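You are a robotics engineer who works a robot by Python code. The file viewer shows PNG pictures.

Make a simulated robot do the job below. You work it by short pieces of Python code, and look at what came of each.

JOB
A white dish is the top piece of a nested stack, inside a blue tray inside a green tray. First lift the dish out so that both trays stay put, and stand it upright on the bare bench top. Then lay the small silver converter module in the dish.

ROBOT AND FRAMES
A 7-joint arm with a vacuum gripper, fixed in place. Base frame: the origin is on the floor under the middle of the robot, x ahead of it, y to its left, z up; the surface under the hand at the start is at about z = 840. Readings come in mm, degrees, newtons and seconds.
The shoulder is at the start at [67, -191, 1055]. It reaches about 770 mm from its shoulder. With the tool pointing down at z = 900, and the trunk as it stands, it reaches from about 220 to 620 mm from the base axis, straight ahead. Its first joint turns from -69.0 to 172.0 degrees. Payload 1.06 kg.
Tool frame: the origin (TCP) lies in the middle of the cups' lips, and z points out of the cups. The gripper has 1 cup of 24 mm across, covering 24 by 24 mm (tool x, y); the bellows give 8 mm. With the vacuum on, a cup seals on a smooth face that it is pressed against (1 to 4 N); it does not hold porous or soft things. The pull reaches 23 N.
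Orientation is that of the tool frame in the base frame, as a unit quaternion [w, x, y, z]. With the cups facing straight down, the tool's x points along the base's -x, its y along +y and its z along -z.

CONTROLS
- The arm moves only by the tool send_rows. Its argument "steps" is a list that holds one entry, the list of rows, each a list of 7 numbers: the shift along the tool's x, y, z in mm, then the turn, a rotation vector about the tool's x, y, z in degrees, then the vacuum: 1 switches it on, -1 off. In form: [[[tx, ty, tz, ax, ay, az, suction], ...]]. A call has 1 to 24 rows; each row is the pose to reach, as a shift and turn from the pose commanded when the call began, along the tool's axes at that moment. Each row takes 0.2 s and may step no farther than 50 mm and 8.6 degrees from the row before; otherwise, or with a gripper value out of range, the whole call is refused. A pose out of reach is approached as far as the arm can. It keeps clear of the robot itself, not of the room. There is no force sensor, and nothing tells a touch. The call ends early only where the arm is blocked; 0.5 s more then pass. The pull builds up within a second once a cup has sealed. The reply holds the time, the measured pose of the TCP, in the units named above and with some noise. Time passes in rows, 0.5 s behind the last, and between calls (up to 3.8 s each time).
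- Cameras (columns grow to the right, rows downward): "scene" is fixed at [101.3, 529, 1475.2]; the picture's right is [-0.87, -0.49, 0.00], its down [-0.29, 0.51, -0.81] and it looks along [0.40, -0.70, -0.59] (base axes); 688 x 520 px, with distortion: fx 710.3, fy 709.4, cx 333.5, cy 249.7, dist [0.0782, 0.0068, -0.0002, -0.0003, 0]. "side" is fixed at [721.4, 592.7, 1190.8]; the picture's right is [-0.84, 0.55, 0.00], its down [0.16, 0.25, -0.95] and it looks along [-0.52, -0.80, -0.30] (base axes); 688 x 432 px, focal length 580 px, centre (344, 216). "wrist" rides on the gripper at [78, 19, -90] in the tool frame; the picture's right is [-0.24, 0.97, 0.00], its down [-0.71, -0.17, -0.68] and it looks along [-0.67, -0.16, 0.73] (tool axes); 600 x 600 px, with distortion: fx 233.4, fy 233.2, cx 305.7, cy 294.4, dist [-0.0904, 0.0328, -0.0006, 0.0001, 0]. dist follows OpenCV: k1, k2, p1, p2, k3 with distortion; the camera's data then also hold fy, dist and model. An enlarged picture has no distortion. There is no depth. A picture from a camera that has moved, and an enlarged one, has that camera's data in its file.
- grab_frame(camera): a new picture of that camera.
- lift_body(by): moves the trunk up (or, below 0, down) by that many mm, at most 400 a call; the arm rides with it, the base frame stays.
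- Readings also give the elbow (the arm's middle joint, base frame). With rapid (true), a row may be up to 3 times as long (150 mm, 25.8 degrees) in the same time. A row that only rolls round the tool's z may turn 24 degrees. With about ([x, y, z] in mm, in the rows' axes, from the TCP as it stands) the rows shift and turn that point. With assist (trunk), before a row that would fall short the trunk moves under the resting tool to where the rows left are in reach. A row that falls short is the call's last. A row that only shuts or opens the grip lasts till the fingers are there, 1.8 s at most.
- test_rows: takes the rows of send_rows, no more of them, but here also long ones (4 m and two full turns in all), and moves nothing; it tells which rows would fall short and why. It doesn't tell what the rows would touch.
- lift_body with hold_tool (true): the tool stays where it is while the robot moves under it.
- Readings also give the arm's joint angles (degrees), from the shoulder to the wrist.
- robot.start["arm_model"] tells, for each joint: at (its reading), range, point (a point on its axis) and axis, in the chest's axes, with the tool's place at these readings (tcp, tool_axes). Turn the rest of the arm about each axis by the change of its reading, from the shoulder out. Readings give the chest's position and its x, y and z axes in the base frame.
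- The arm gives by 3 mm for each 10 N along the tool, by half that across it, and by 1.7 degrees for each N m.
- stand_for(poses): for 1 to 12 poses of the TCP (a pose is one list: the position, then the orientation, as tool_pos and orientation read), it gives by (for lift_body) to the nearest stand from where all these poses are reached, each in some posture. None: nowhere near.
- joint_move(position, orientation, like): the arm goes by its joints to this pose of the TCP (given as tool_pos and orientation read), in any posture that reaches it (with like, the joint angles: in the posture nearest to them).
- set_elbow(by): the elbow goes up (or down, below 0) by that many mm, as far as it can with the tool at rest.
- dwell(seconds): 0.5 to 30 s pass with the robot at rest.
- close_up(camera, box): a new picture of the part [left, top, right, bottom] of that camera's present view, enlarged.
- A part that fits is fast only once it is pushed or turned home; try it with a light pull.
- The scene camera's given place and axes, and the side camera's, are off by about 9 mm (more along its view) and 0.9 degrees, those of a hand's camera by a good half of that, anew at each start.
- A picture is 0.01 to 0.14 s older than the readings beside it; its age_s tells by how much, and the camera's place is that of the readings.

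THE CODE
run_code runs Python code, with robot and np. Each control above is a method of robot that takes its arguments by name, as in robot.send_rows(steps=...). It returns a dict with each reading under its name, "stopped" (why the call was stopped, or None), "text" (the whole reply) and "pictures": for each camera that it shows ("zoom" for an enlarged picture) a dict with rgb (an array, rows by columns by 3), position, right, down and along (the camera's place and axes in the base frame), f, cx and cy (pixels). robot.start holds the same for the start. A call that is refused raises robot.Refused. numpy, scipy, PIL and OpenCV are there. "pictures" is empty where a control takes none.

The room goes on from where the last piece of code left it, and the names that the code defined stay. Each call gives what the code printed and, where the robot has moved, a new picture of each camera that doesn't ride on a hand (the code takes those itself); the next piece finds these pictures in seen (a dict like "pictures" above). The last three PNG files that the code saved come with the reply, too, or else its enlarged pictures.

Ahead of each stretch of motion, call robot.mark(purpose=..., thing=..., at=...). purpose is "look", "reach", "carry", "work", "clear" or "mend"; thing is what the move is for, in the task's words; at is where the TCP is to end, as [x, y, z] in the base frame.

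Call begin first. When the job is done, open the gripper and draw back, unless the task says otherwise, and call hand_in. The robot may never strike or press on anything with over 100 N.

Request:
begin()

```text
The code runs in /workdir/runs/start0.
clock: 0.0
tool_pos: [378.5, -123.8, 1153.0]
orientation: [0.0, 0.0, 1.0, 0.001]
joint angles: [154.5, 37.1, -85.5, 87.4, -61.1, 115.2, -121.9]
elbow: [276.5, -348.9, 1204.3]
trunk travel left (down, up): [-350.0, 142.0]
chest position: [49.6, -1.5, 1064.9]
chest axes: [[0.8688, 0.0, -0.4952], [0.0, 1.0, 0.0], [0.4952, 0.0, 0.8688]]
at 0 s; pictures: scene, side
```

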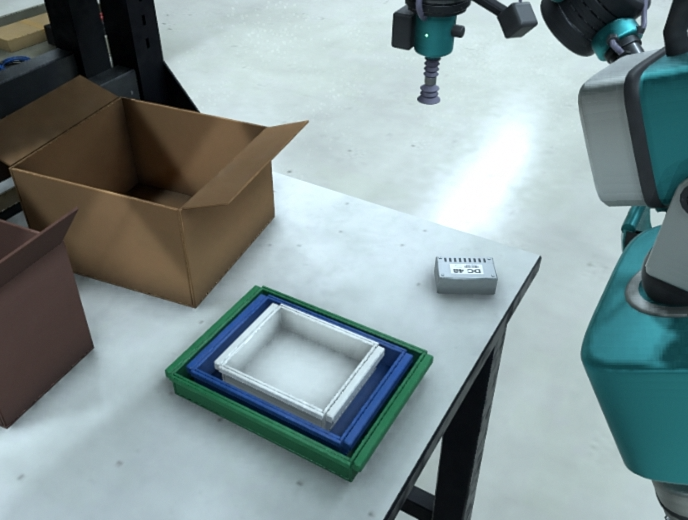

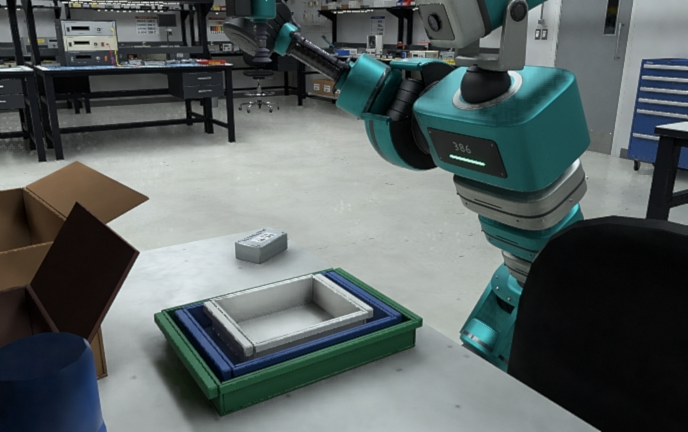

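```python
import numpy as np, cv2
from PIL import Image
s=robot.start
print({k:v for k,v in s.items() if k not in('pictures',)})
for c,p in s['pictures'].items(): print(c,{k:v for k,v in p.items() if k!='rgb'})
w=robot.grab_frame(camera='wrist')
print(w['text'])
W0=w['pictures']['wrist']; print({k:v for k,v in W0.items() if k!='rgb'})
Image.fromarray(W0['rgb']).resize((1200,1200),Image.LANCZOS).save('w0.png')
z1=robot.close_up(camera='scene',box=[150,270,450,500])['pictures']['zoom']
z2=robot.close_up(camera='side',box=[140,215,440,425])['pictures']['zoom']
print({k:v for k,v in z1.items() if k!='rgb'},z1['rgb'].shape)
Image.fromarray(z1['rgb']).save('z1.png');Image.fromarray(z2['rgb']).save('z2.png')
```

```text
{'stopped': None, 'text': 'clock: 0.0\ntool_pos: [378.5, -123.8, 1153.0]\norientation: [0.0, 0.0, 1.0, 0.001]\njoint angles: [154.5, 37.1, -85.5, 87.4, -61.1, 115.2, -121.9]\nelbow: [276.5, -348.9, 1204.3]\ntrunk travel left (down, up): [-350.0, 142.0]\nchest position: [49.6, -1.5, 1064.9]\nchest axes: [[0.8688, 0.0, -0.4952], [0.0, 1.0, 0.0], [0.4952, 0.0, 0.8688]]', 'clock': 0.0, 'tool_pos': [378.5, -123.8, 1153.0], 'orientation': [0.0, 0.0, 1.0, 0.001], 'joint angles': [154.5, 37.1, -85.5, 87.4, -61.1, 115.2, -121.9], 'elbow': [276.5, -348.9, 1204.3], 'trunk travel left (down, up)': [-350.0, 142.0], 'chest position': [49.6, -1.5, 1064.9], 'chest axes': [[0.8688, 0.0, -0.4952], [0.0, 1.0, 0.0], [0.4952, 0.0, 0.8688]], 'arm_model': {'at': [154.48, 37.06, -85.52, 87.37, -61.15, 115.16, -121.9], 'range': [[-66.0, 170.0], [-23.0, 147.0], [-147.0, 147.0], [2.0, 144.0], [-164.0, 164.0], [-115.0, 115.0], [-172.0, 172.0]], 'point': [[20.0, -124.4, 0.0], [20.0, -191.4, 0.0], [51.1, -245.9, 65.2], [129.1, -350.3, 233.7], [156.9, -300.3, 307.8], [151.7, -123.7, 398.0],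 [179.0, -123.5, 350.3]], 'axis': [[0.0, -1.0, 0.0], [0.9024, 0.0, -0.4309], [0.3439, -0.6026, 0.7202], [-0.9199, -0.0623, 0.3871], [0.2039, 0.7671, 0.6082], [-0.7372, 0.5291, -0.4202], [0.4963, 0.0021, -0.8681]], 'slides': [False, False, False, False, False, False, False], 'tcp': [242.6, -123.3, 239.2], 'tool_axes': [[-0.8681, 0.0007, -0.4963], [-0.0004, 1.0, 0.0022], [0.4963, 0.0021, -0.8681]]}}
scene {'position': array([ 101.3,  529. , 1475.2]), 'right': array([-0.8701, -0.4928,  0.    ]), 'down': array([-0.2911,  0.5139, -0.807 ]), 'along': array([ 0.3977, -0.7022, -0.5906]), 'f': 710.3, 'cx': 333.5, 'cy': 249.7, 'fy': 709.4, 'dist': array([ 0.0782,  0.0068, -0.0002, -0.0003,  0.    ]), 'model': 'radial', 'age_s': 0.099}
wrist {'position': array([ 300.3, -104.3, 1242.1]), 'right': array([0.2354, 0.9719, 0.0024]), 'down': array([ 0.7072, -0.173 ,  0.6856]), 'along': array([ 0.6667, -0.1597, -0.728 ]), 'f': 233.4, 'cx': 305.7, 'cy': 294.4, 'fy': 233.2, 'dist': array([-0.0904,  0.0328, -0.0006,  0.0001,  0.    ]), 'model': 'radial', 'age_s': 0.108}
side {'position': array([ 721.4,  592.7, 1190.8]), 'right': array([-0.8383,  0.5452,  0.    ]), 'down': array([ 0.1629,  0.2505, -0.9543]), 'along': array([-0.5203, -0.8   , -0.2988]), 'f': 579.8, 'cx': 344.0, 'cy': 216.0, 'age_s': 0.093}
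taken
{'position': array([ 300.3, -104.3, 1242.1]), 'right': array([0.2354, 0.9719, 0.0024]), 'down': array([ 0.7072, -0.173 ,  0.6856]), 'along': array([ 0.6667, -0.1597, -0.728 ]), 'f': 233.4, 'cx': 305.7, 'cy': 294.4, 'fy': 233.2, 'dist': array([-0.0904,  0.0328, -0.0006,  0.0001,  0.    ]), 'model': 'radial', 'age_s': 0.108}
{'position': array([ 101.3,  529. , 1475.2]), 'right': array([-0.8701, -0.4928,  0.    ]), 'down': array([-0.2911,  0.5139, -0.807 ]), 'along': array([ 0.3977, -0.7022, -0.5906]), 'f': 1607.8, 'cx': 418.8, 'cy': -46.0, 'age_s': 0.099} (516, 688, 3)
at 0 s; pictures: w0.png, z1.png, z2.png
```

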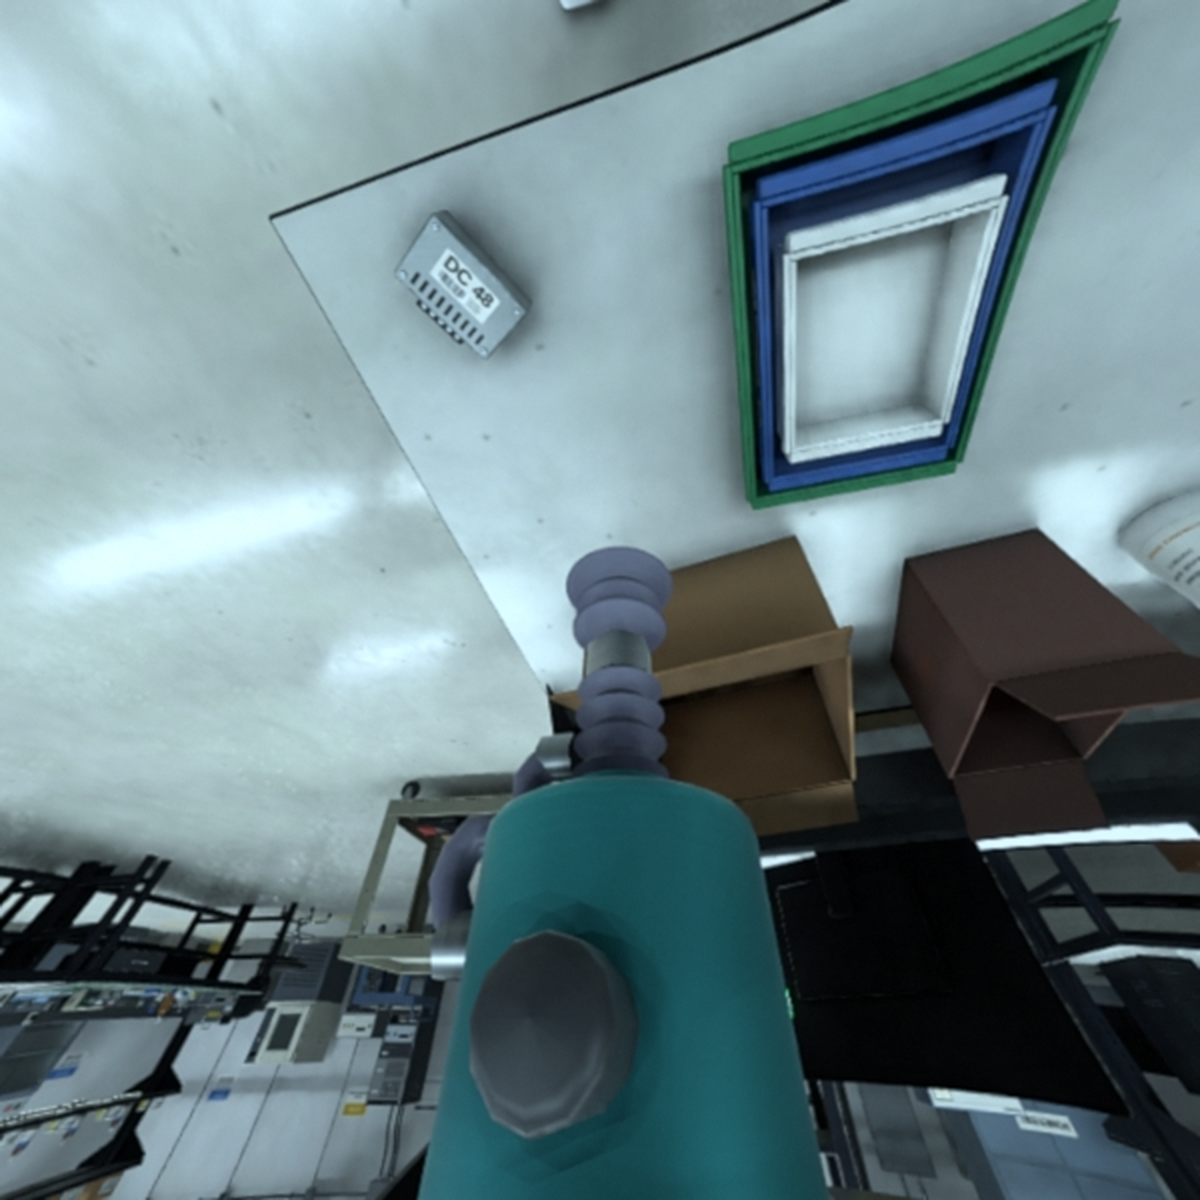

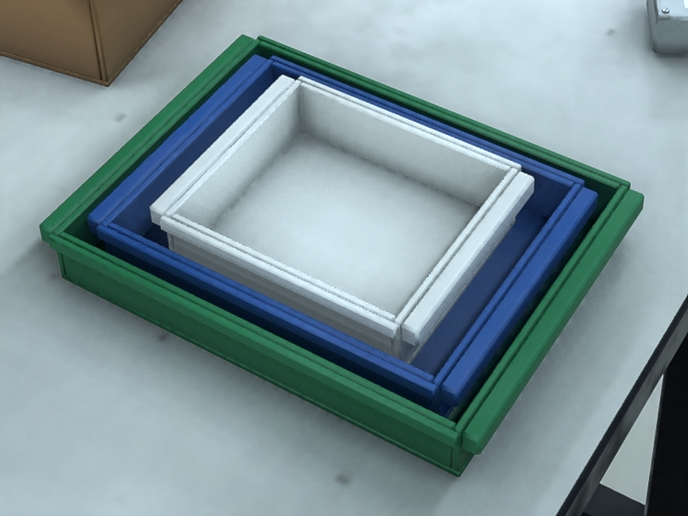

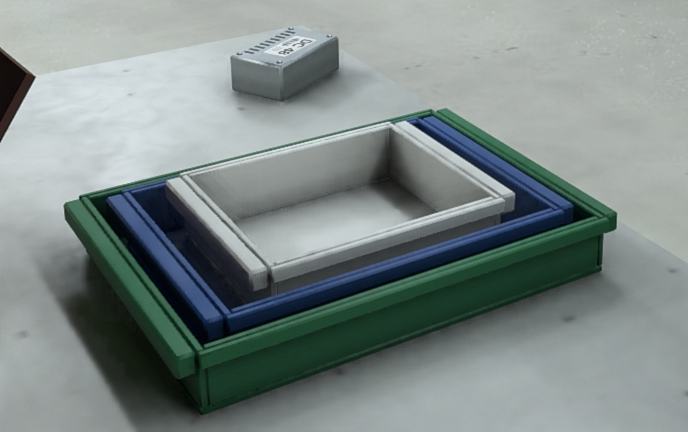

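```python
S0=s['pictures']['scene']; D0=s['pictures']['side']
def ray(p,u,v):
    fy=p.get('fy',p['f'])
    if 'dist' in p and p['dist'] is not None:
        K=np.array([[p['f'],0,p['cx']],[0,fy,p['cy']],[0,0,1]])
        x,y=cv2.undistortPointsIter(np.array([[[u,v]]],float),K,np.array(p['dist'],float),None,None,(3,100,1e-9))[0,0]
    else: x,y=(u-p['cx'])/p['f'],(v-p['cy'])/fy
    d=x*np.array(p['right'])+y*np.array(p['down'])+np.array(p['along'])
    return np.array(p['position'],float),d/np.linalg.norm(d)
def onz(p,u,v,z):
    o,d=ray(p,u,v); return o+d*(z-o[2])/d[2]
def proj(p,X):
    X=np.array(X,float)-p['position']; x,y,z=X@p['right'],X@p['down'],X@p['along']; x/=z;y/=z
    if 'dist' in p and p['dist'] is not None:
        k1,k2,p1,p2,k3=p['dist']; r=x*x+y*y; c=1+k1*r+k2*r*r+k3*r**3
        x,y=x*c+2*p1*x*y+p2*(r+2*x*x), y*c+p1*(r+2*y*y)+2*p2*x*y
    return np.array([x*p['f']+p['cx'],y*p.get('fy',p['f'])+p['cy']])
def tri(*obs):
    A=np.zeros((3,3));b=np.zeros(3);R=[]
    for p,u,v in obs:
        o,d=ray(p,u,v);M=np.eye(3)-np.outer(d,d);A+=M;b+=M@o;R.append((o,M))
    X=np.linalg.solve(A,b); return X.round(1),[round(float(np.linalg.norm(M@(X-o))),1) for o,M in R]
def zoom(cam,box,name=None,sc=1):
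    z=robot.close_up(camera=cam,box=box)['pictures']['zoom']
    if name:
        im=Image.fromarray(z['rgb']); 
        if sc!=1: im=im.resize((im.width*sc,im.height*sc),Image.LANCZOS)
        im.save(name)
    return z
z3=zoom('scene',[410,225,550,330],'z3.png')
z4=zoom('side',[205,205,320,277],'z4.png')
z5=zoom('wrist',[180,85,290,195],'z5.png')
```

```text
at 0 s; pictures: z3.png, z4.png, z5.png
```

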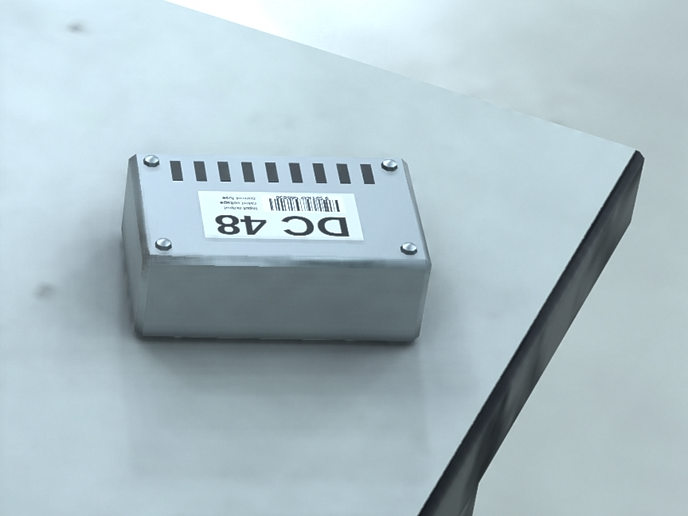

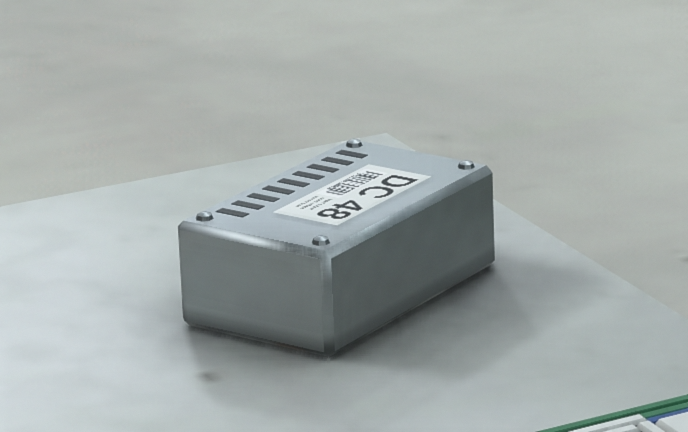

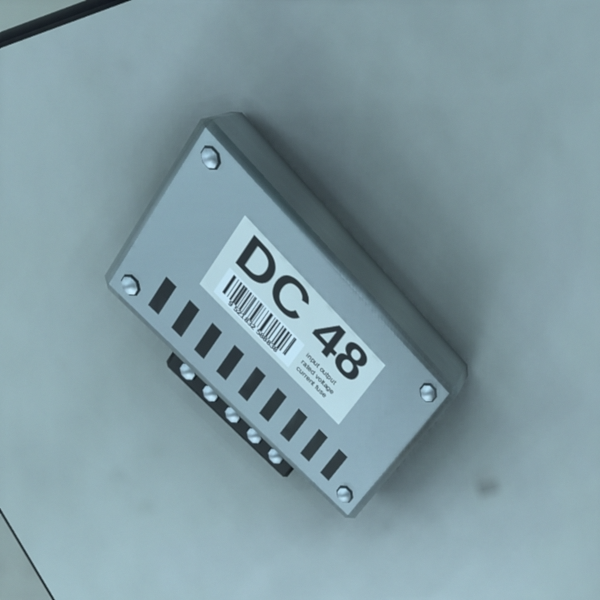

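```python
z6=zoom('wrist',[320,0,590,270],'z6.png',2)
z7=zoom('scene',[360,0,560,150],'z7.png')
z8=zoom('wrist',[100,60,400,360],'z8.png',2)
for z in (z6,z7,z8): print({k:v for k,v in z.items() if k!='rgb'},z['rgb'].shape)
print(proj(z7,s['tool_pos']),proj(W0,s['tool_pos'])*2)
```

```text
{'position': array([ 300.3, -104.3, 1242.1]), 'right': array([0.2354, 0.9719, 0.0024]), 'down': array([ 0.7072, -0.173 ,  0.6856]), 'along': array([ 0.6667, -0.1597, -0.728 ]), 'f': 486.7, 'cx': -29.9, 'cy': 650.3, 'age_s': 0.108} (600, 600, 3)
{'position': array([ 101.3,  529. , 1475.2]), 'right': array([-0.8701, -0.4928,  0.    ]), 'down': array([-0.2911,  0.5139, -0.807 ]), 'along': array([ 0.3977, -0.7022, -0.5906]), 'f': 2466.1, 'cx': -91.3, 'cy': 859.3, 'age_s': 0.099} (516, 688, 3)
{'position': array([ 300.3, -104.3, 1242.1]), 'right': array([0.2354, 0.9719, 0.0024]), 'down': array([ 0.7072, -0.173 ,  0.6856]), 'along': array([ 0.6667, -0.1597, -0.728 ]), 'f': 438.5, 'cx': 410.7, 'cy': 468.8, 'age_s': 0.108} (600, 600, 3)
[170.30659832 351.89469678] [608.45578723 579.44049884]
at 0 s; pictures: z6.png, z7.png, z8.png
```

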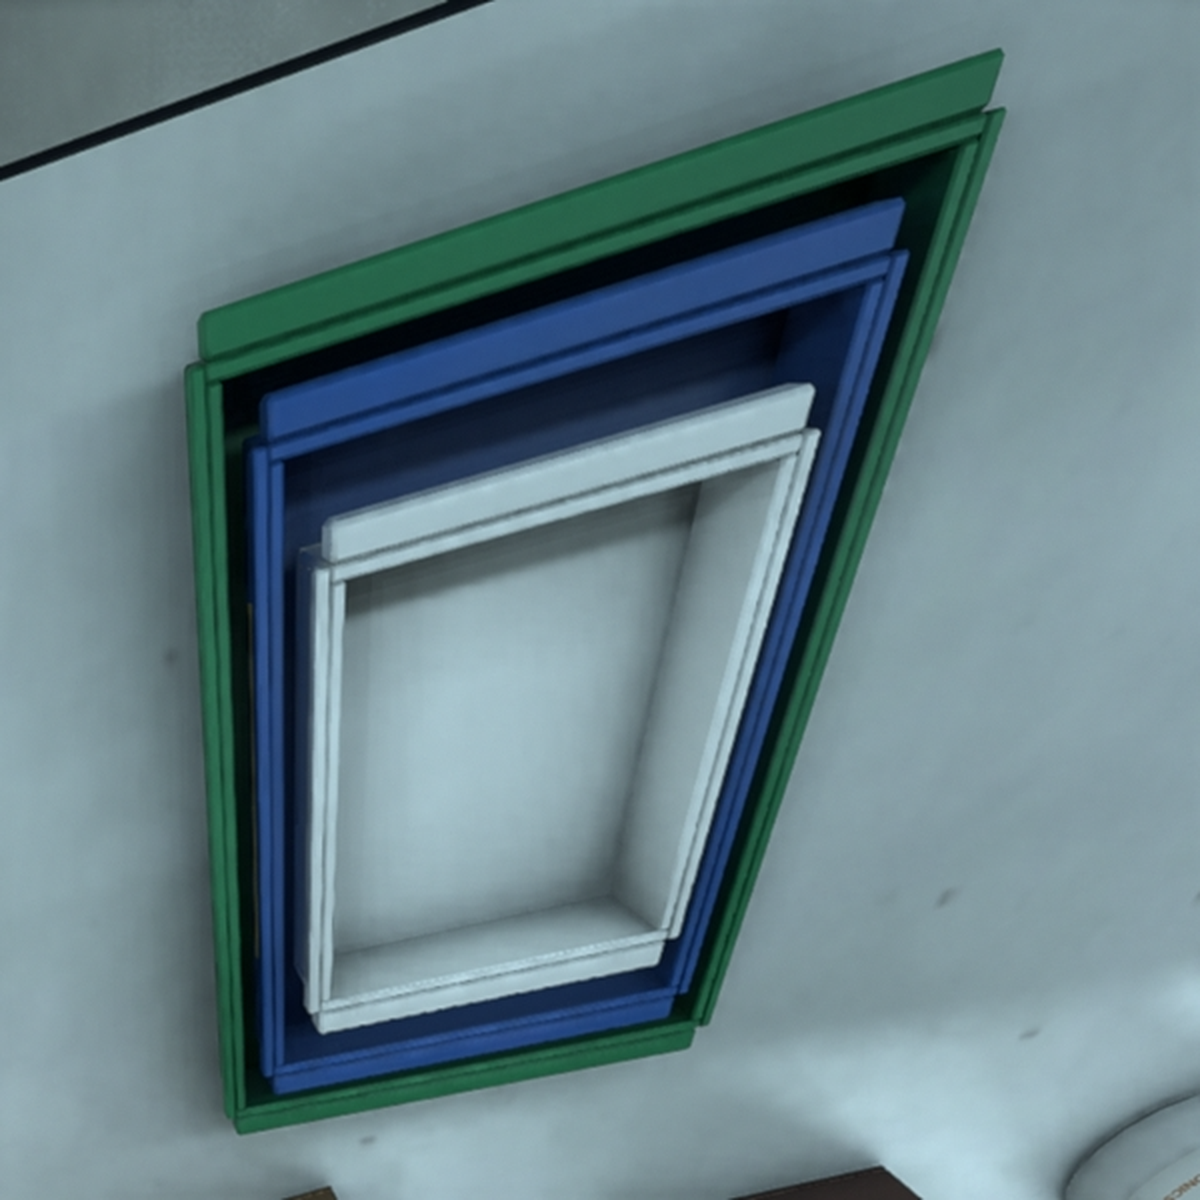

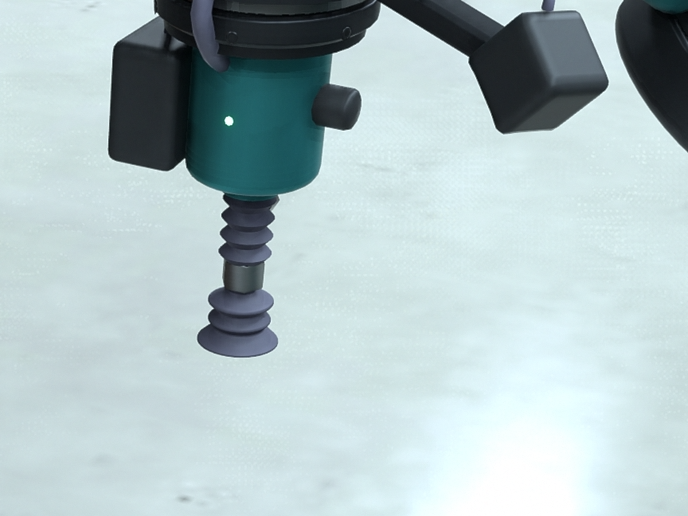

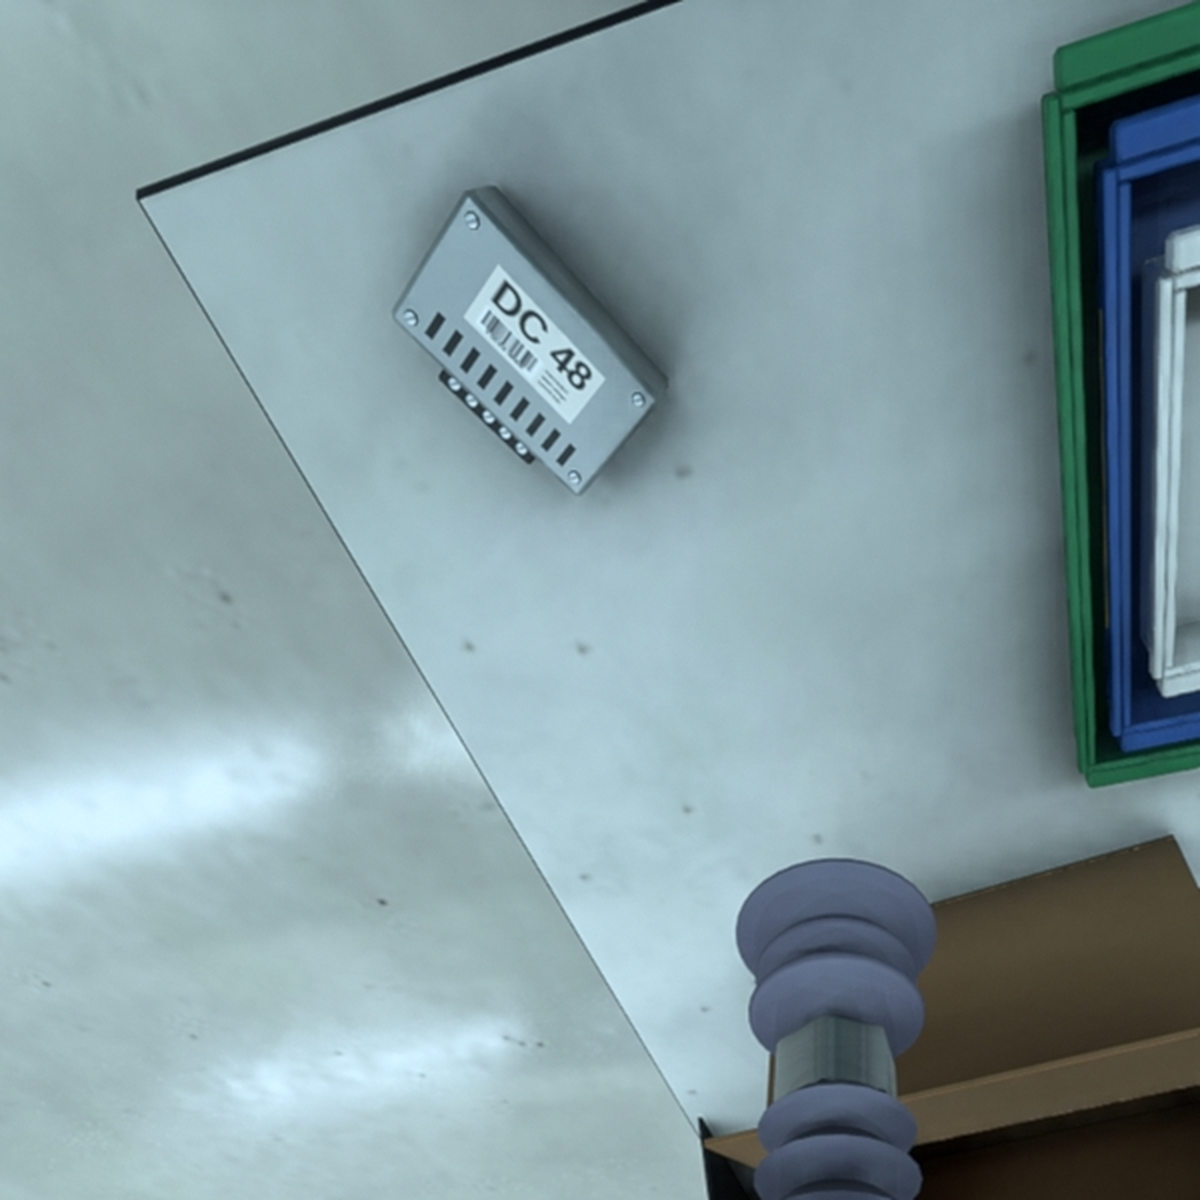

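```python
z9=zoom('scene',[205,295,395,438],'z9.png',2)
z10=zoom('side',[195,262,385,381],'z10.png',2)
z11=zoom('wrist',[365,75,525,235],'z11.png',2)
```

```text
at 0 s; pictures: z9.png, z10.png, z11.png
```

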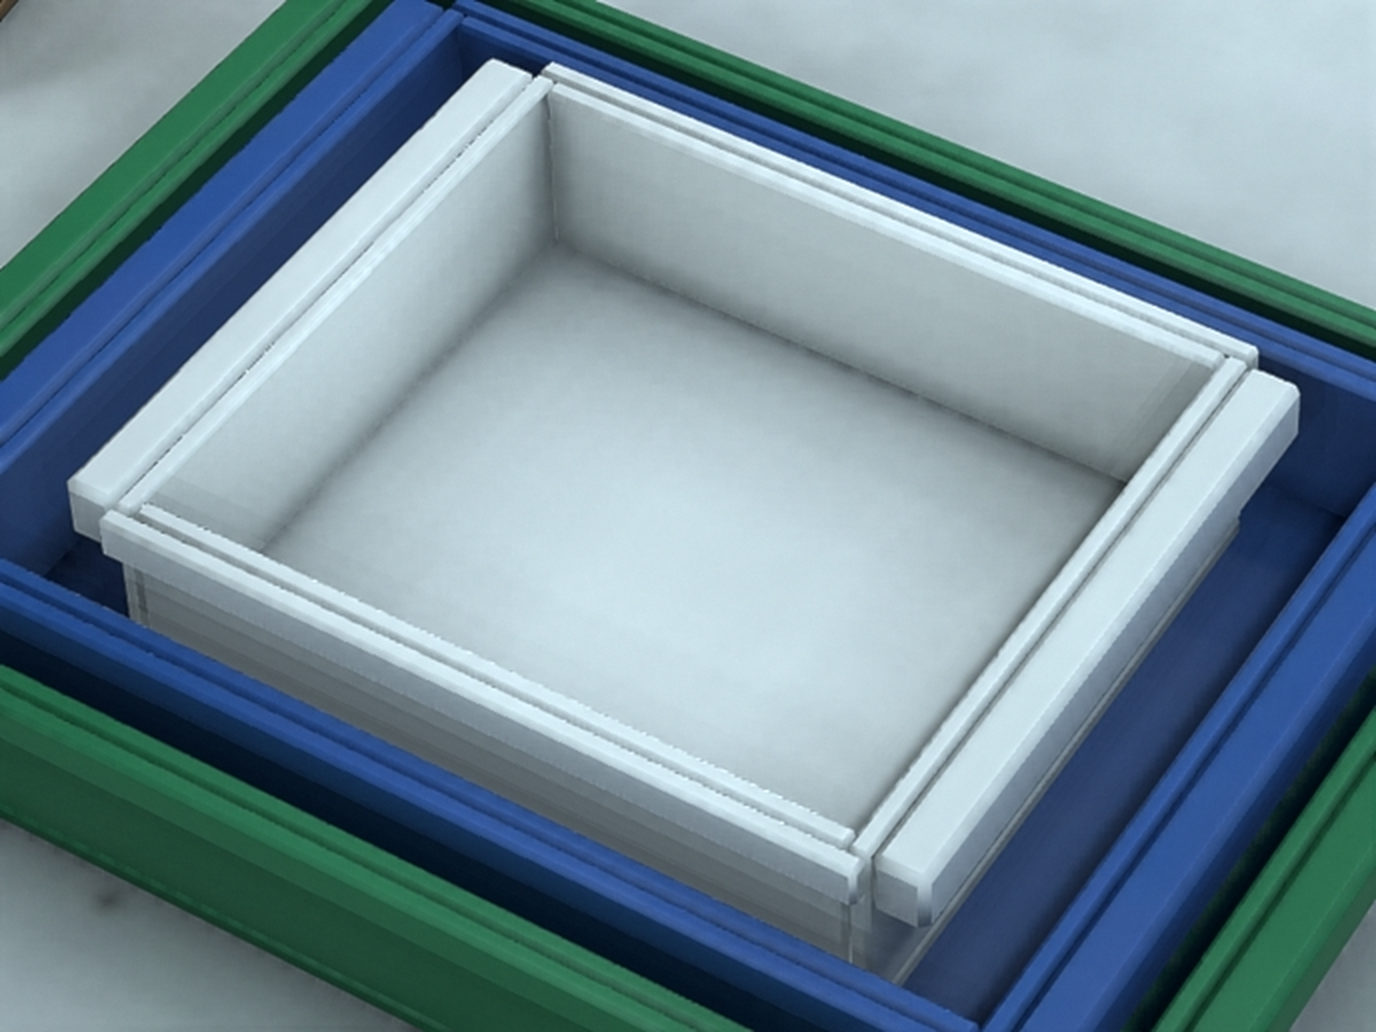

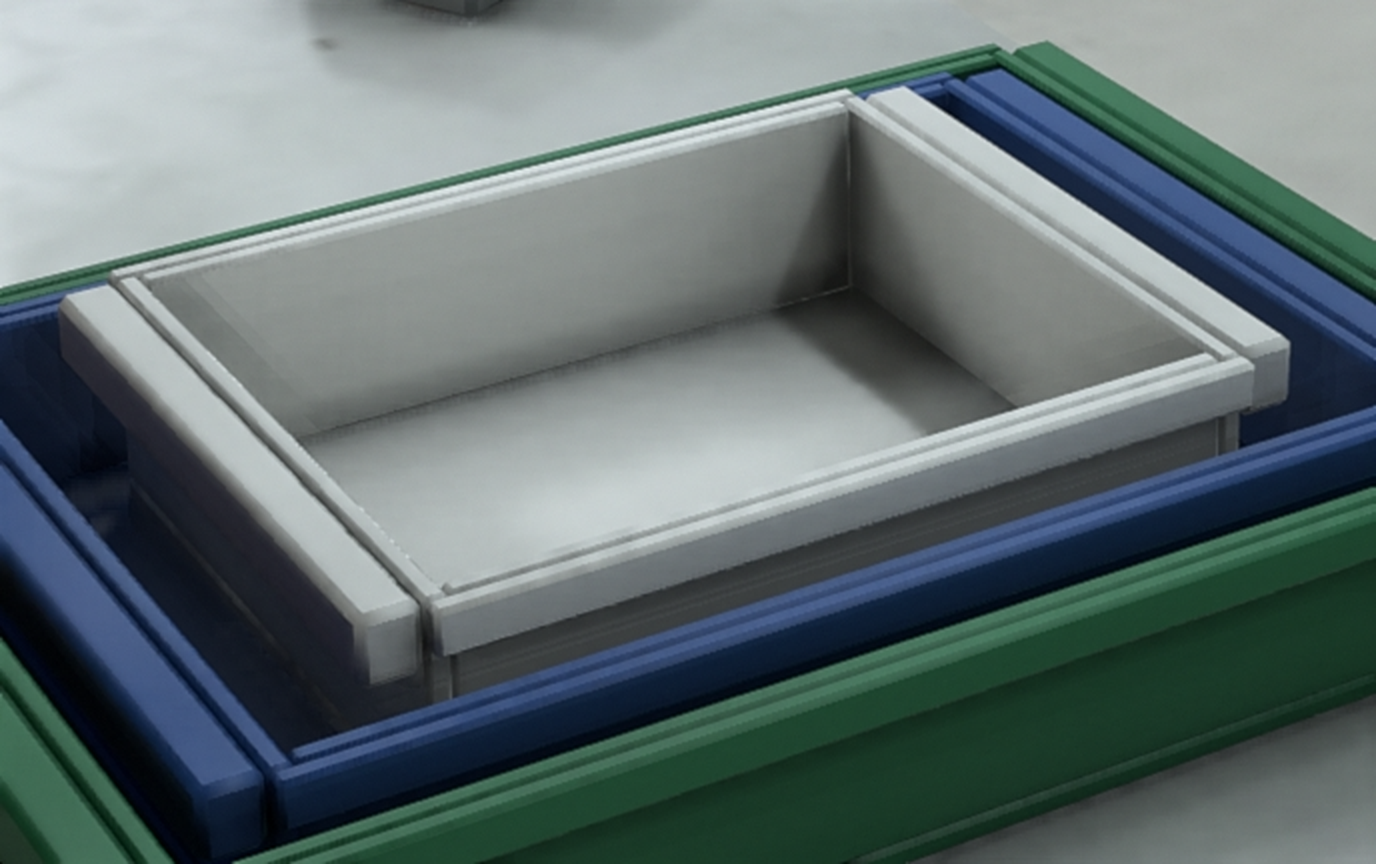

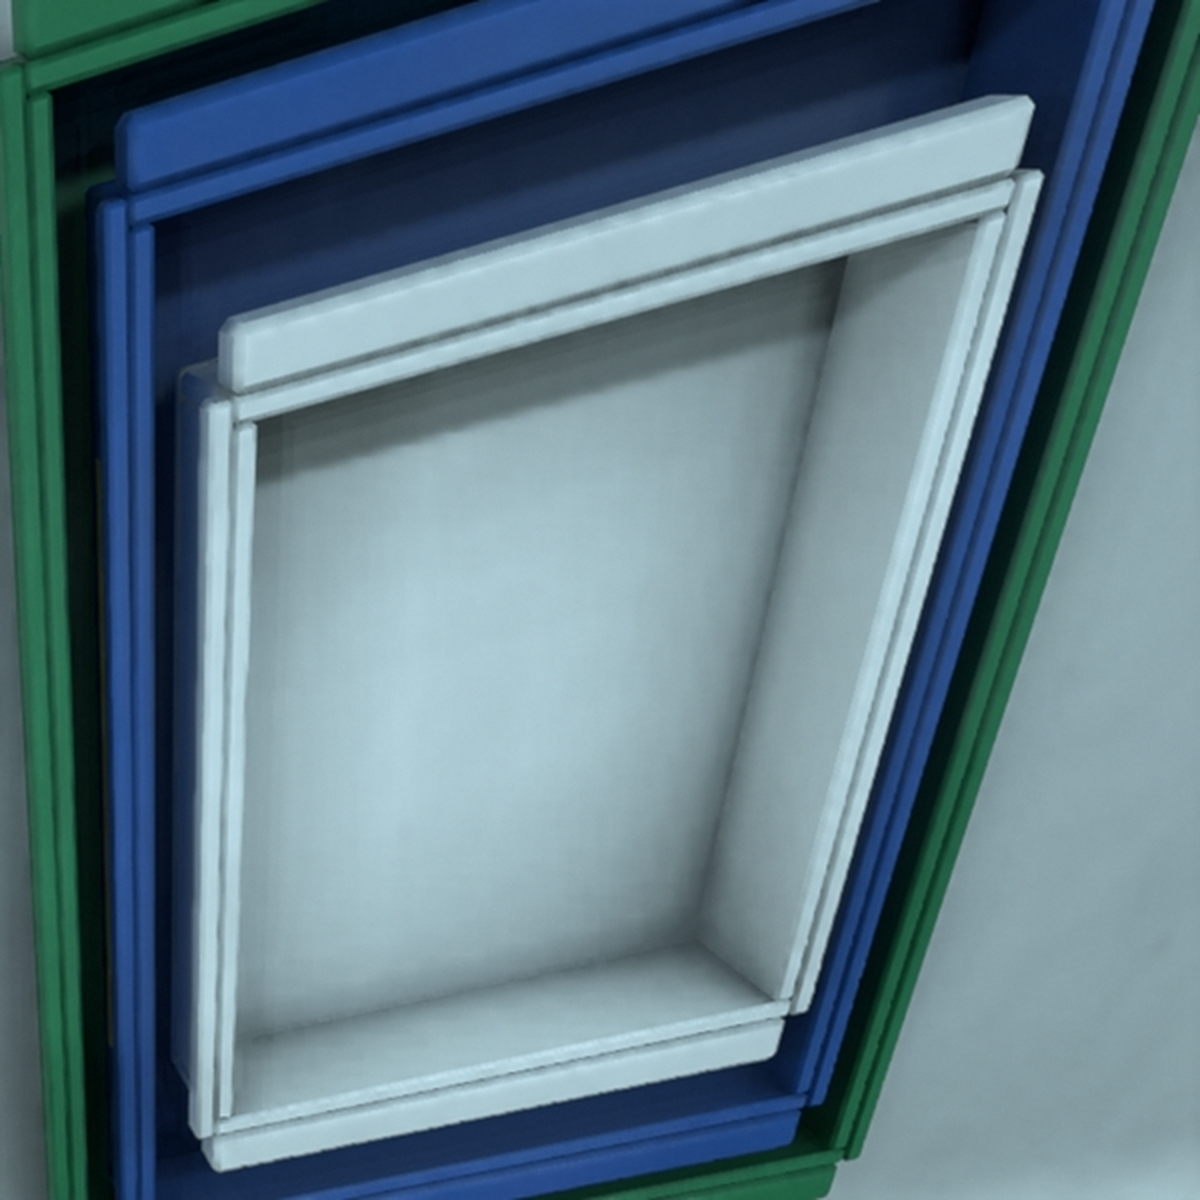

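```python
from scipy.spatial.transform import Rotation as Rot
from scipy.optimize import least_squares
def Rq(q): return Rot.from_quat([q[1],q[2],q[3],q[0]]).as_matrix()
R0=Rq(s['orientation']); P0=np.array(s['tool_pos'])
for z in (z1,z3,z7,z9,S0): z['cam']='scene'
for z in (z2,z4,z10,D0): z['cam']='side'
for z in (z5,z6,z8,z11,W0): z['cam']='wrist'; z['R']=R0; z['P']=P0
OBS={}
def ob(n,*a):
    for (p,u,v,sc) in a: OBS.setdefault(n,[]).append((p,(u+.5)/sc-.5,(v+.5)/sc-.5))
ob('sA',(z5,210,157,1),(z3,408,248,1),(z4,466,164,1))
ob('sB',(z5,428,392,1),(z3,163,244,1),(z4,320,240,1))
ob('sC',(z5,344,494,1),(z3,151,161,1),(z4,204,216,1))
ob('sD',(z5,130,285,1),(z3,389,165,1),(z4,353,143,1))
ob('L1',(z5,246,216,1),(z3,363,241,1),(z4,432,177,1))
ob('L2',(z5,385,365,1),(z3,204,238,1),(z4,332,227,1))
ob('L3',(z5,341,425,1),(z3,198,191,1),(z4,273,212,1))
ob('L4',(z5,200,283,1),(z3,353,194,1),(z4,377,165,1))
ob('t_corner',(z3,637,150,1),(z4,386,133,1),(z8,138,198,2))
ob('t_spot1',(z5,487,487,1),(z3,44,291,1),(z4,208,376,1))
ob('NM',(z9,1216,366,2),(z10,849,108,2),(z11,256,421,2))
ob('NP',(z9,851,832,2),(z10,1208,354,2),(z11,977,220,2))
ob('FP',(z9,147,504,2),(z10,440,583,2),(z11,783,998,2))
ob('FM',(z9,549,92,2),(z10,148,280,2),(z11,231,1116,2))
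ob('gNM',(z1,643,196,1),(z2,443,109,1),(z6,201,315,2))
ob('gNP',(z1,479,443,1),(z2,616,213,1),(z6,1003,50,2))
ob('gFP',(z1,40,227,1),(z2,180,361,1),(z6,692,1047,2))
ob('gFM',(z1,246,35,1),(z2,65,204,1),(z6,238,1133,2))
ob('t_gNP',(z1,460,477,1),(z2,601,270,1))
ob('t_gFP',(z1,62,279,1),(z2,203,414,1))
ob('t_spot2',(z1,163,337,1),(z6,946,897,2))
ob('t_spot3',(z1,120,118,1),(z6,367,1140,2))
KN=[(z7,237.5,340,P0),(z8,836/2,936/2,P0)]
for n,o in OBS.items(): print(n,tri(*o))
CAMS=['scene','side','wrist']
def corr(p,C):
    c=C[p['cam']]; q=dict(p)
    dt,dr=c[:3],Rot.from_rotvec(np.radians(c[3:6])).as_matrix()
    if p['cam']=='wrist': dt=p['R']@dt; dr=p['R']@dr@p['R'].T
    q['position']=p['position']+dt
    for k in('right','down','along'): q[k]=dr@p[k]
    return q
def BA(zt_sig=3):
    names=list(OBS); X0=np.array([tri(*OBS[n])[0] for n in names])
    def un(x): return {c:x[6*i:6*i+6] for i,c in enumerate(CAMS)},x[18],dict(zip(names,x[19:].reshape(-1,3)))
    def res(x):
        C,zt,X=un(x); r=[]
        for c in CAMS:
            k=.55 if c=='wrist' else 1
            r+=list(C[c][:3]/(7*k))+list(C[c][3:]/(.7*k))
        r.append((zt-840)/zt_sig)
        cache={}
        def cp(p):
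            if id(p) not in cache: cache[id(p)]=corr(p,C)
            return cache[id(p)]
        for n in names:
            for p,u,v in OBS[n]: r+=list((proj(cp(p),X[n])-[u,v])/(2.5 if n[0] in 'gt' else 1.5))
            if n.startswith('t_'): r.append((X[n][2]-zt)/.5)
        for g in(['NM','NP','FP','FM'],['sA','sB','sC','sD'],['L1','L2','L3','L4'],['gNM','gNP','gFP','gFM']):
            zz=np.array([X[n][2] for n in g]); r+=list((zz-zz.mean())/.4)
        for p,u,v,P in KN: r+=list((proj(cp(p),P)-[u,v])/2)
        return np.array(r)
    sol=least_squares(res,np.r_[np.zeros(18),840,X0.ravel()],loss='soft_l1')
    C,zt,X=un(sol.x); cov=np.linalg.inv(sol.jac.T@sol.jac); sd=np.sqrt(np.diag(cov))
    print('cost',sol.cost,'zt',zt,sd[18]); 
    for c in CAMS: print(c,C[c].round(2))
    for i,n in enumerate(names): print(n,X[n].round(1),sd[19+3*i:22+3*i].round(1),[round(float(np.linalg.norm(proj(corr(p,C),X[n])-[u,v])),1) for p,u,v in OBS[n]])
    for p,u,v,P in KN: print('KN',proj(corr(p,C),P)-[u,v])
    return C,zt,X
C,zt,X=BA()
```

```text
sA (array([ 297.1, -230.2,  874.7]), [9.9, 12.0, 9.7])
sB (array([ 357.2, -196.6,  875.5]), [10.3, 13.2, 10.0])
sC (array([ 375.6, -230.9,  874.9]), [10.6, 13.7, 9.7])
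sD (array([ 315.4, -264.9,  873.8]), [10.4, 12.6, 9.6])
L1 (array([ 309.5, -227.3,  874.2]), [10.1, 12.4, 9.4])
L2 (array([ 348.8, -206.3,  874.3]), [10.5, 13.2, 10.3])
L3 (array([ 358.5, -224.1,  875. ]), [10.7, 13.8, 9.7])
L4 (array([ 318.8, -245.4,  874.4]), [9.8, 12.4, 8.3])
t_corner (array([ 263.2, -353.2,  841. ]), [11.9, 9.6, 10.8])
t_spot1 (array([ 391. , -195.4,  845.6]), [10.7, 14.0, 10.3])
NM (array([367.3, -10.2, 895.2]), [11.8, 11.0, 10.0])
NP (array([367.9, 101.7, 895.4]), [10.2, 10.9, 9.9])
FP (array([498.3, 101.6, 896.2]), [13.3, 12.7, 11.7])
FM (array([498.2, -11.5, 895.7]), [14.1, 11.6, 10.9])
gNM (array([304.4, -44. , 879.8]), [10.7, 11.5, 9.7])
gNP (array([304.6, 135. , 882.2]), [9.4, 11.5, 10.2])
gFP (array([561.1, 134. , 882.2]), [14.6, 12.7, 11.9])
gFM (array([560.8, -45.1, 881.2]), [16.5, 12.4, 11.9])
t_gNP (array([311.9, 118.2, 832.8]), [1.4, 1.4])
t_gFP (array([556.1, 111.6, 828.4]), [2.0, 2.0])
t_spot2 (array([460.2, 168.6, 927.1]), [27.5, 27.5])
t_spot3 (array([583.2,  25. , 870.4]), [4.6, 4.6])
cost 80.61850648380126 zt 840.9480008437787 2.290056692415435
scene [4.04 6.72 8.13 0.67 0.34 1.14]
side [-4.9   0.97 -1.47  0.32  0.1  -0.03]
wrist [-5.18 -3.    9.63  0.44 -0.05  0.19]
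sA [ 303.8 -223.8  871.6] [1.7 2.1 2.2] [0.3, 0.6, 0.4]
sB [ 363.3 -191.1  871.5] [1.5 1.9 2.2] [0.5, 0.3, 0.4]
sC [ 381.6 -224.4  871.4] [1.6 2.1 2.2] [0.4, 0.5, 0.1]
sD [ 322.2 -257.2  871.5] [1.7 2.3 2.2] [0.3, 0.2, 0.6]
L1 [ 316.1 -220.9  871.1] [1.7 2.1 2.2] [1.0, 0.4, 1.1]
L2 [ 354.9 -200.3  870.7] [1.6 2.  2.2] [1.5, 0.4, 2.8]
L3 [ 364.7 -217.9  871.2] [1.6 2.1 2.2] [1.2, 1.4, 0.4]
L4 [ 325.9 -239.2  871.2] [1.7 2.2 2.2] [0.8, 1.0, 7.6]
t_corner [ 271.2 -342.4  840.9] [2.2 3.1 2.3] [0.7, 0.9, 0.6]
t_spot1 [ 396.9 -190.   840.9] [1.6 2.1 2.3] [0.6, 0.4, 0.3]
NM [373.2  -6.6 888. ] [1.5 1.9 2. ] [0.6, 0.2, 0.2]
NP [373.9 106.  887.7] [1.8 2.4 2.1] [1.1, 1.4, 2.2]
FP [504.6 106.7 888. ] [2.  2.3 2.1] [0.9, 1.4, 1.5]
FM [504.3  -7.1 888.1] [1.8 1.9 2.1] [0.4, 0.8, 0.5]
gNM [309.8 -40.4 873.6] [1.7 2.1 2.2] [1.5, 2.6, 1.1]
gNP [309.8 139.1 873.7] [2.1 2.8 2.3] [0.7, 2.0, 0.9]
gFP [567.3 139.7 873.6] [2.5 2.8 2.3] [1.0, 1.5, 1.3]
gFM [566.9 -40.5 873.6] [2.2 2.5 2.2] [0.9, 0.8, 0.7]
t_gNP [319.2 138.6 840.9] [2.1 2.7 2.3] [0.7, 0.8]
t_gFP [557.8 139.8 841. ] [2.5 2.8 2.3] [0.6, 0.8]
t_spot2 [489.3 144.7 841.1] [3.1 3.  2.3] [2.7, 122.0]
t_spot3 [610.6  27.  840.9] [2.9 2.8 2.3] [0.9, 1.5]
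KN [-0.57096622 -0.22517734]
KN [-0.21247762 -0.28298919]
at 0 s; pictures: none, as the robot has not moved
```

```python
OBS.pop('t_spot2'); OBS['L4']=OBS['L4'][:2]
C,zt,X=BA()
def vert(p,u,v,xy):
    o,d=ray(corr(p,C),u,v); t=((np.array(xy[:2])-o[:2])@d[:2])/(d[:2]@d[:2]); return (o+t*d).round(1)
print('floor',vert(z9,556/2,243/2,X['FM']),vert(z10,851/2,287/2,X['NM']),vert(z11,350,470,X['FP']))
def ortho(p,z,x0=230,x1=830,y0=-420,y1=430,k=1.2):
    p=corr(p,C); xs=np.arange(x1,x0,-1/k); ys=np.arange(y1,y0,-1/k)
    G=np.stack(list(np.meshgrid(xs,ys,indexing='ij'))+[np.full((len(xs),len(ys)),z)],-1)
    uv=proj(p,G.reshape(-1,3)).reshape(2,len(xs),len(ys)).astype('float32')
    im=cv2.remap(p['rgb'],uv[0],uv[1],cv2.INTER_LINEAR)
    for x in range(300,x1,100): cv2.line(im,(0,int((x1-x)*k)),(2000,int((x1-x)*k)),(255,0,0),1); cv2.putText(im,str(x),(0,int((x1-x)*k)),0,.5,(255,0,0))
    for y in range(-400,y1,100): cv2.line(im,(int((y1-y)*k),0),(int((y1-y)*k),2000),(255,0,0),1); cv2.putText(im,str(y),(int((y1-y)*k),12),0,.5,(255,0,0))
    return im
Image.fromarray(ortho(S0,zt)).save('o1.png');Image.fromarray(ortho(W0,zt)).save('o2.png')
Sc,Wc,Dc=corr(S0,C),corr(W0,C),corr(D0,C)
print('flap tip -y',tri((Sc,308,121),(Wc,553/2,697/2),(Dc,149,198)))
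print('flap tip +y',tri((Sc,183,209),(Wc,851/2,627/2)))
print('box bottom',onz(Sc,195,307,zt),onz(Sc,275,217,zt))
print('dish handles',[onz(corr(z11,C),u/2,v/2,888).round(1) for u,v in[(228,320),(1034,97),(777,1057),(215,1172),(203,402),(1043,172),(808,1012),(197,1137)]])
print('blue inner',[onz(corr(z6,C),u/2,v/2,879).round(1) for u,v in[(284,461),(866,285),(672,985),(283,1063)]])
print('conv',[onz(corr(z5,C),u,v,871).round(1) for u,v in[(205,118),(450,390),(351,518),(106,282)]],[onz(corr(z5,C),u,v,855).round(1) for u,v in[(166,362),(287,477)]])
print('vents',[onz(corr(z5,C),u,v,871).round(1) for u,v in[(167,277),(177,287),(338,450),(347,458),(149,304),(332,480)]])
```

```text
cost 14.752945133908066 zt 841.1264078323462 2.3186797130495447
scene [3.93 6.65 8.65 0.71 0.33 1.14]
side [-4.81  1.19 -0.42  0.37  0.09 -0.06]
wrist [-4.86 -3.12  9.32  0.31 -0.08  0.19]
sA [ 303.6 -223.1  871.9] [1.7 2.1 2.2] [0.2, 0.7, 0.5]
sB [ 363.1 -190.3  871.7] [1.5 1.9 2.2] [0.4, 0.3, 0.2]
sC [ 381.4 -223.6  871.7] [1.6 2.  2.2] [0.5, 0.5, 0.1]
sD [ 322.  -256.4  871.8] [1.7 2.2 2.2] [0.1, 0.2, 0.3]
L1 [ 316.  -220.2  871.4] [1.7 2.  2.2] [1.2, 0.4, 1.4]
L2 [ 354.8 -199.5  871. ] [1.6 1.9 2.2] [1.5, 0.3, 2.4]
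L3 [ 364.6 -217.2  871.5] [1.6 2.  2.2] [1.2, 1.4, 0.6]
L4 [ 326.  -238.7  871.4] [1.7 2.1 2.2] [0.2, 0.4]
t_corner [ 271.  -341.4  841.1] [2.2 3.  2.4] [0.5, 0.7, 0.5]
t_spot1 [ 396.7 -189.3  841.2] [1.6 2.  2.3] [0.5, 0.5, 0.3]
NM [373.1  -6.  888.5] [1.5 1.8 2. ] [0.5, 0.4, 0.2]
NP [373.7 106.7 888.2] [1.8 2.3 2.1] [0.9, 1.3, 1.7]
FP [504.5 107.2 888.5] [2.  2.3 2.1] [1.1, 1.5, 2.0]
FM [504.2  -6.5 888.5] [1.8 1.9 2.1] [0.3, 0.7, 0.7]
gNM [309.7 -39.7 874.2] [1.7 2.1 2.3] [1.6, 2.5, 1.2]
gNP [309.6 139.8 874.3] [2.1 2.7 2.3] [0.6, 2.1, 1.1]
gFP [567.1 140.3 874.2] [2.5 2.7 2.3] [1.1, 1.4, 1.6]
gFM [566.7 -39.8 874.2] [2.2 2.4 2.3] [1.1, 0.9, 0.7]
t_gNP [319.1 139.  841.1] [2.1 2.7 2.4] [0.4, 0.4]
t_gFP [557.7 140.1 841.2] [2.5 2.8 2.4] [0.8, 1.2]
t_spot3 [610.6  27.6 841.1] [2.9 2.7 2.4] [0.7, 1.0]
KN [-0.5624356  -0.30609843]
KN [-0.19117691 -0.31095835]
floor [504.5  -6.2 852.7] [373.   -5.9 853.1] [504.7 107.  855.3]
flap tip -y (array([ 556.8, -193.4, 1024.3]), [30.8, 33.5, 59.6])
flap tip +y (array([621.6,  11.9, 997.1]), [10.4, 10.4])
box bottom [636.79418161   8.35890048 841.12640783] [ 666.27113288 -225.54222845  841.12640783]
dish handles [array([357.9, -10.7, 888. ]), array([359.7, 110.1, 888. ]), array([519.1, 110.6, 888. ]), array([518.5,  -9.5, 888. ]), array([368.3, -14.6, 888. ]), array([369.7, 114.6, 888. ]), array([509.7, 114.6, 888. ]), array([508.4, -13.7, 888. ])]
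blue inner [array([343.4, -20.3, 879. ]), array([343.8, 121.8, 879. ]), array([534.9, 123.2, 879. ]), array([534. , -21.2, 879. ])]
conv [array([ 296.7, -220.9,  871. ]), array([ 364.1, -184.5,  871. ]), array([ 388. , -224.7,  871. ]), array([ 319.9, -262.4,  871. ])] [array([ 341.2, -263.3,  855. ]), array([ 376.4, -243.7,  855. ])]
vents [array([ 322.8, -246.4,  871. ]), array([ 325.3, -245. ,  871. ]), array([ 370.5, -220.7,  871. ]), array([ 373. , -219.1,  871. ]), array([ 326.9, -254.1,  871. ]), array([ 377.2, -225.7,  871. ])]
at 0 s; pictures: o1.png, o2.png
```

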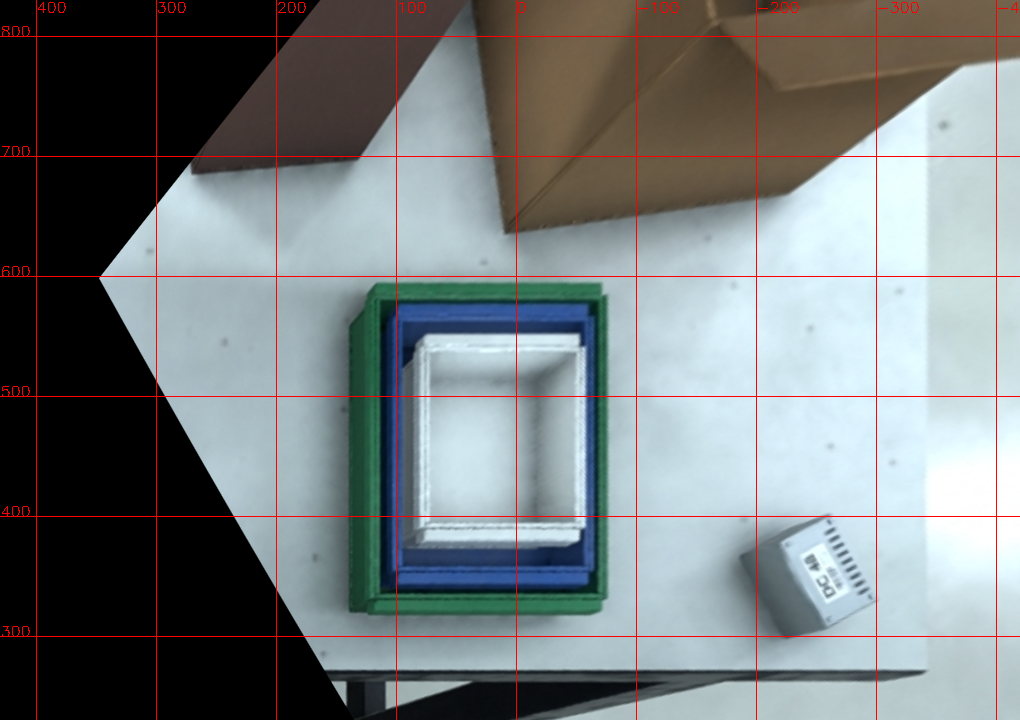

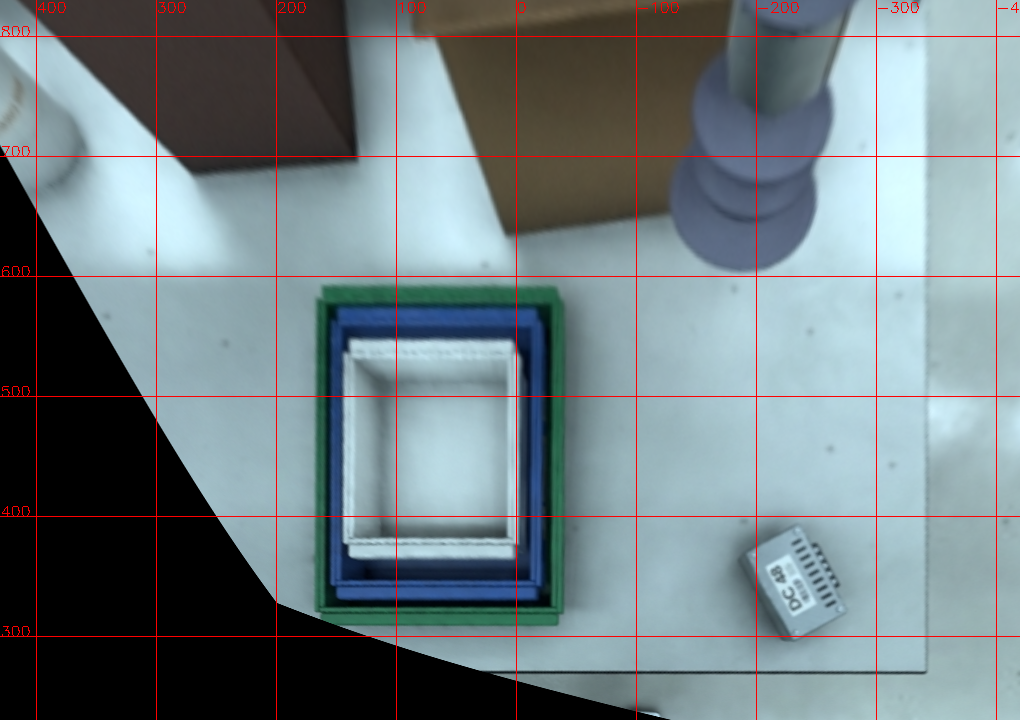

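```python
za=zoom('scene',[160,100,330,228],'za.png'); za['cam']='scene'
zb=zoom('wrist',[260,250,440,430],'zb.png'); zb['cam']='wrist'; zb['R']=R0; zb['P']=P0
zc=zoom('side',[0,140,190,260],'zc.png'); zc['cam']='side'
RD=np.diag([-1.,1,-1])
cmdP=P0.copy(); cmdR=R0.copy()
def mkrows(poses,suc,P=None,R=None):
    P=cmdP if P is None else P; R=cmdR if R is None else R
    rows=[]
    for i,(p,r) in enumerate(poses):
        su=suc[i] if hasattr(suc,'__len__') else suc
        rows.append([float(v) for v in np.r_[R.T@(np.array(p)-P),np.degrees(Rot.from_matrix(R.T@r).as_rotvec()),su]])
    return rows
def yaw(a): return Rot.from_euler('z',a,degrees=True).as_matrix()@RD
pts=[(438.8,50.3,950),(438.8,50.3,848),(438.8,50.3,920),(485,-140,920),(485,-140,840),(485,-140,920),(341,-220,920),(341,-220,866),(341,-220,940)]
print(robot.test_rows(steps=[mkrows([(p,RD) for p in pts]+[((485,-140,940),yaw(-29)),((485,-140,870),yaw(-29)),((470,-140,1000),yaw(-29))],-1)])['text'])
```

```text
every row is in reach
at 0 s; pictures: scene, side, za.png, zb.png, zc.png
```

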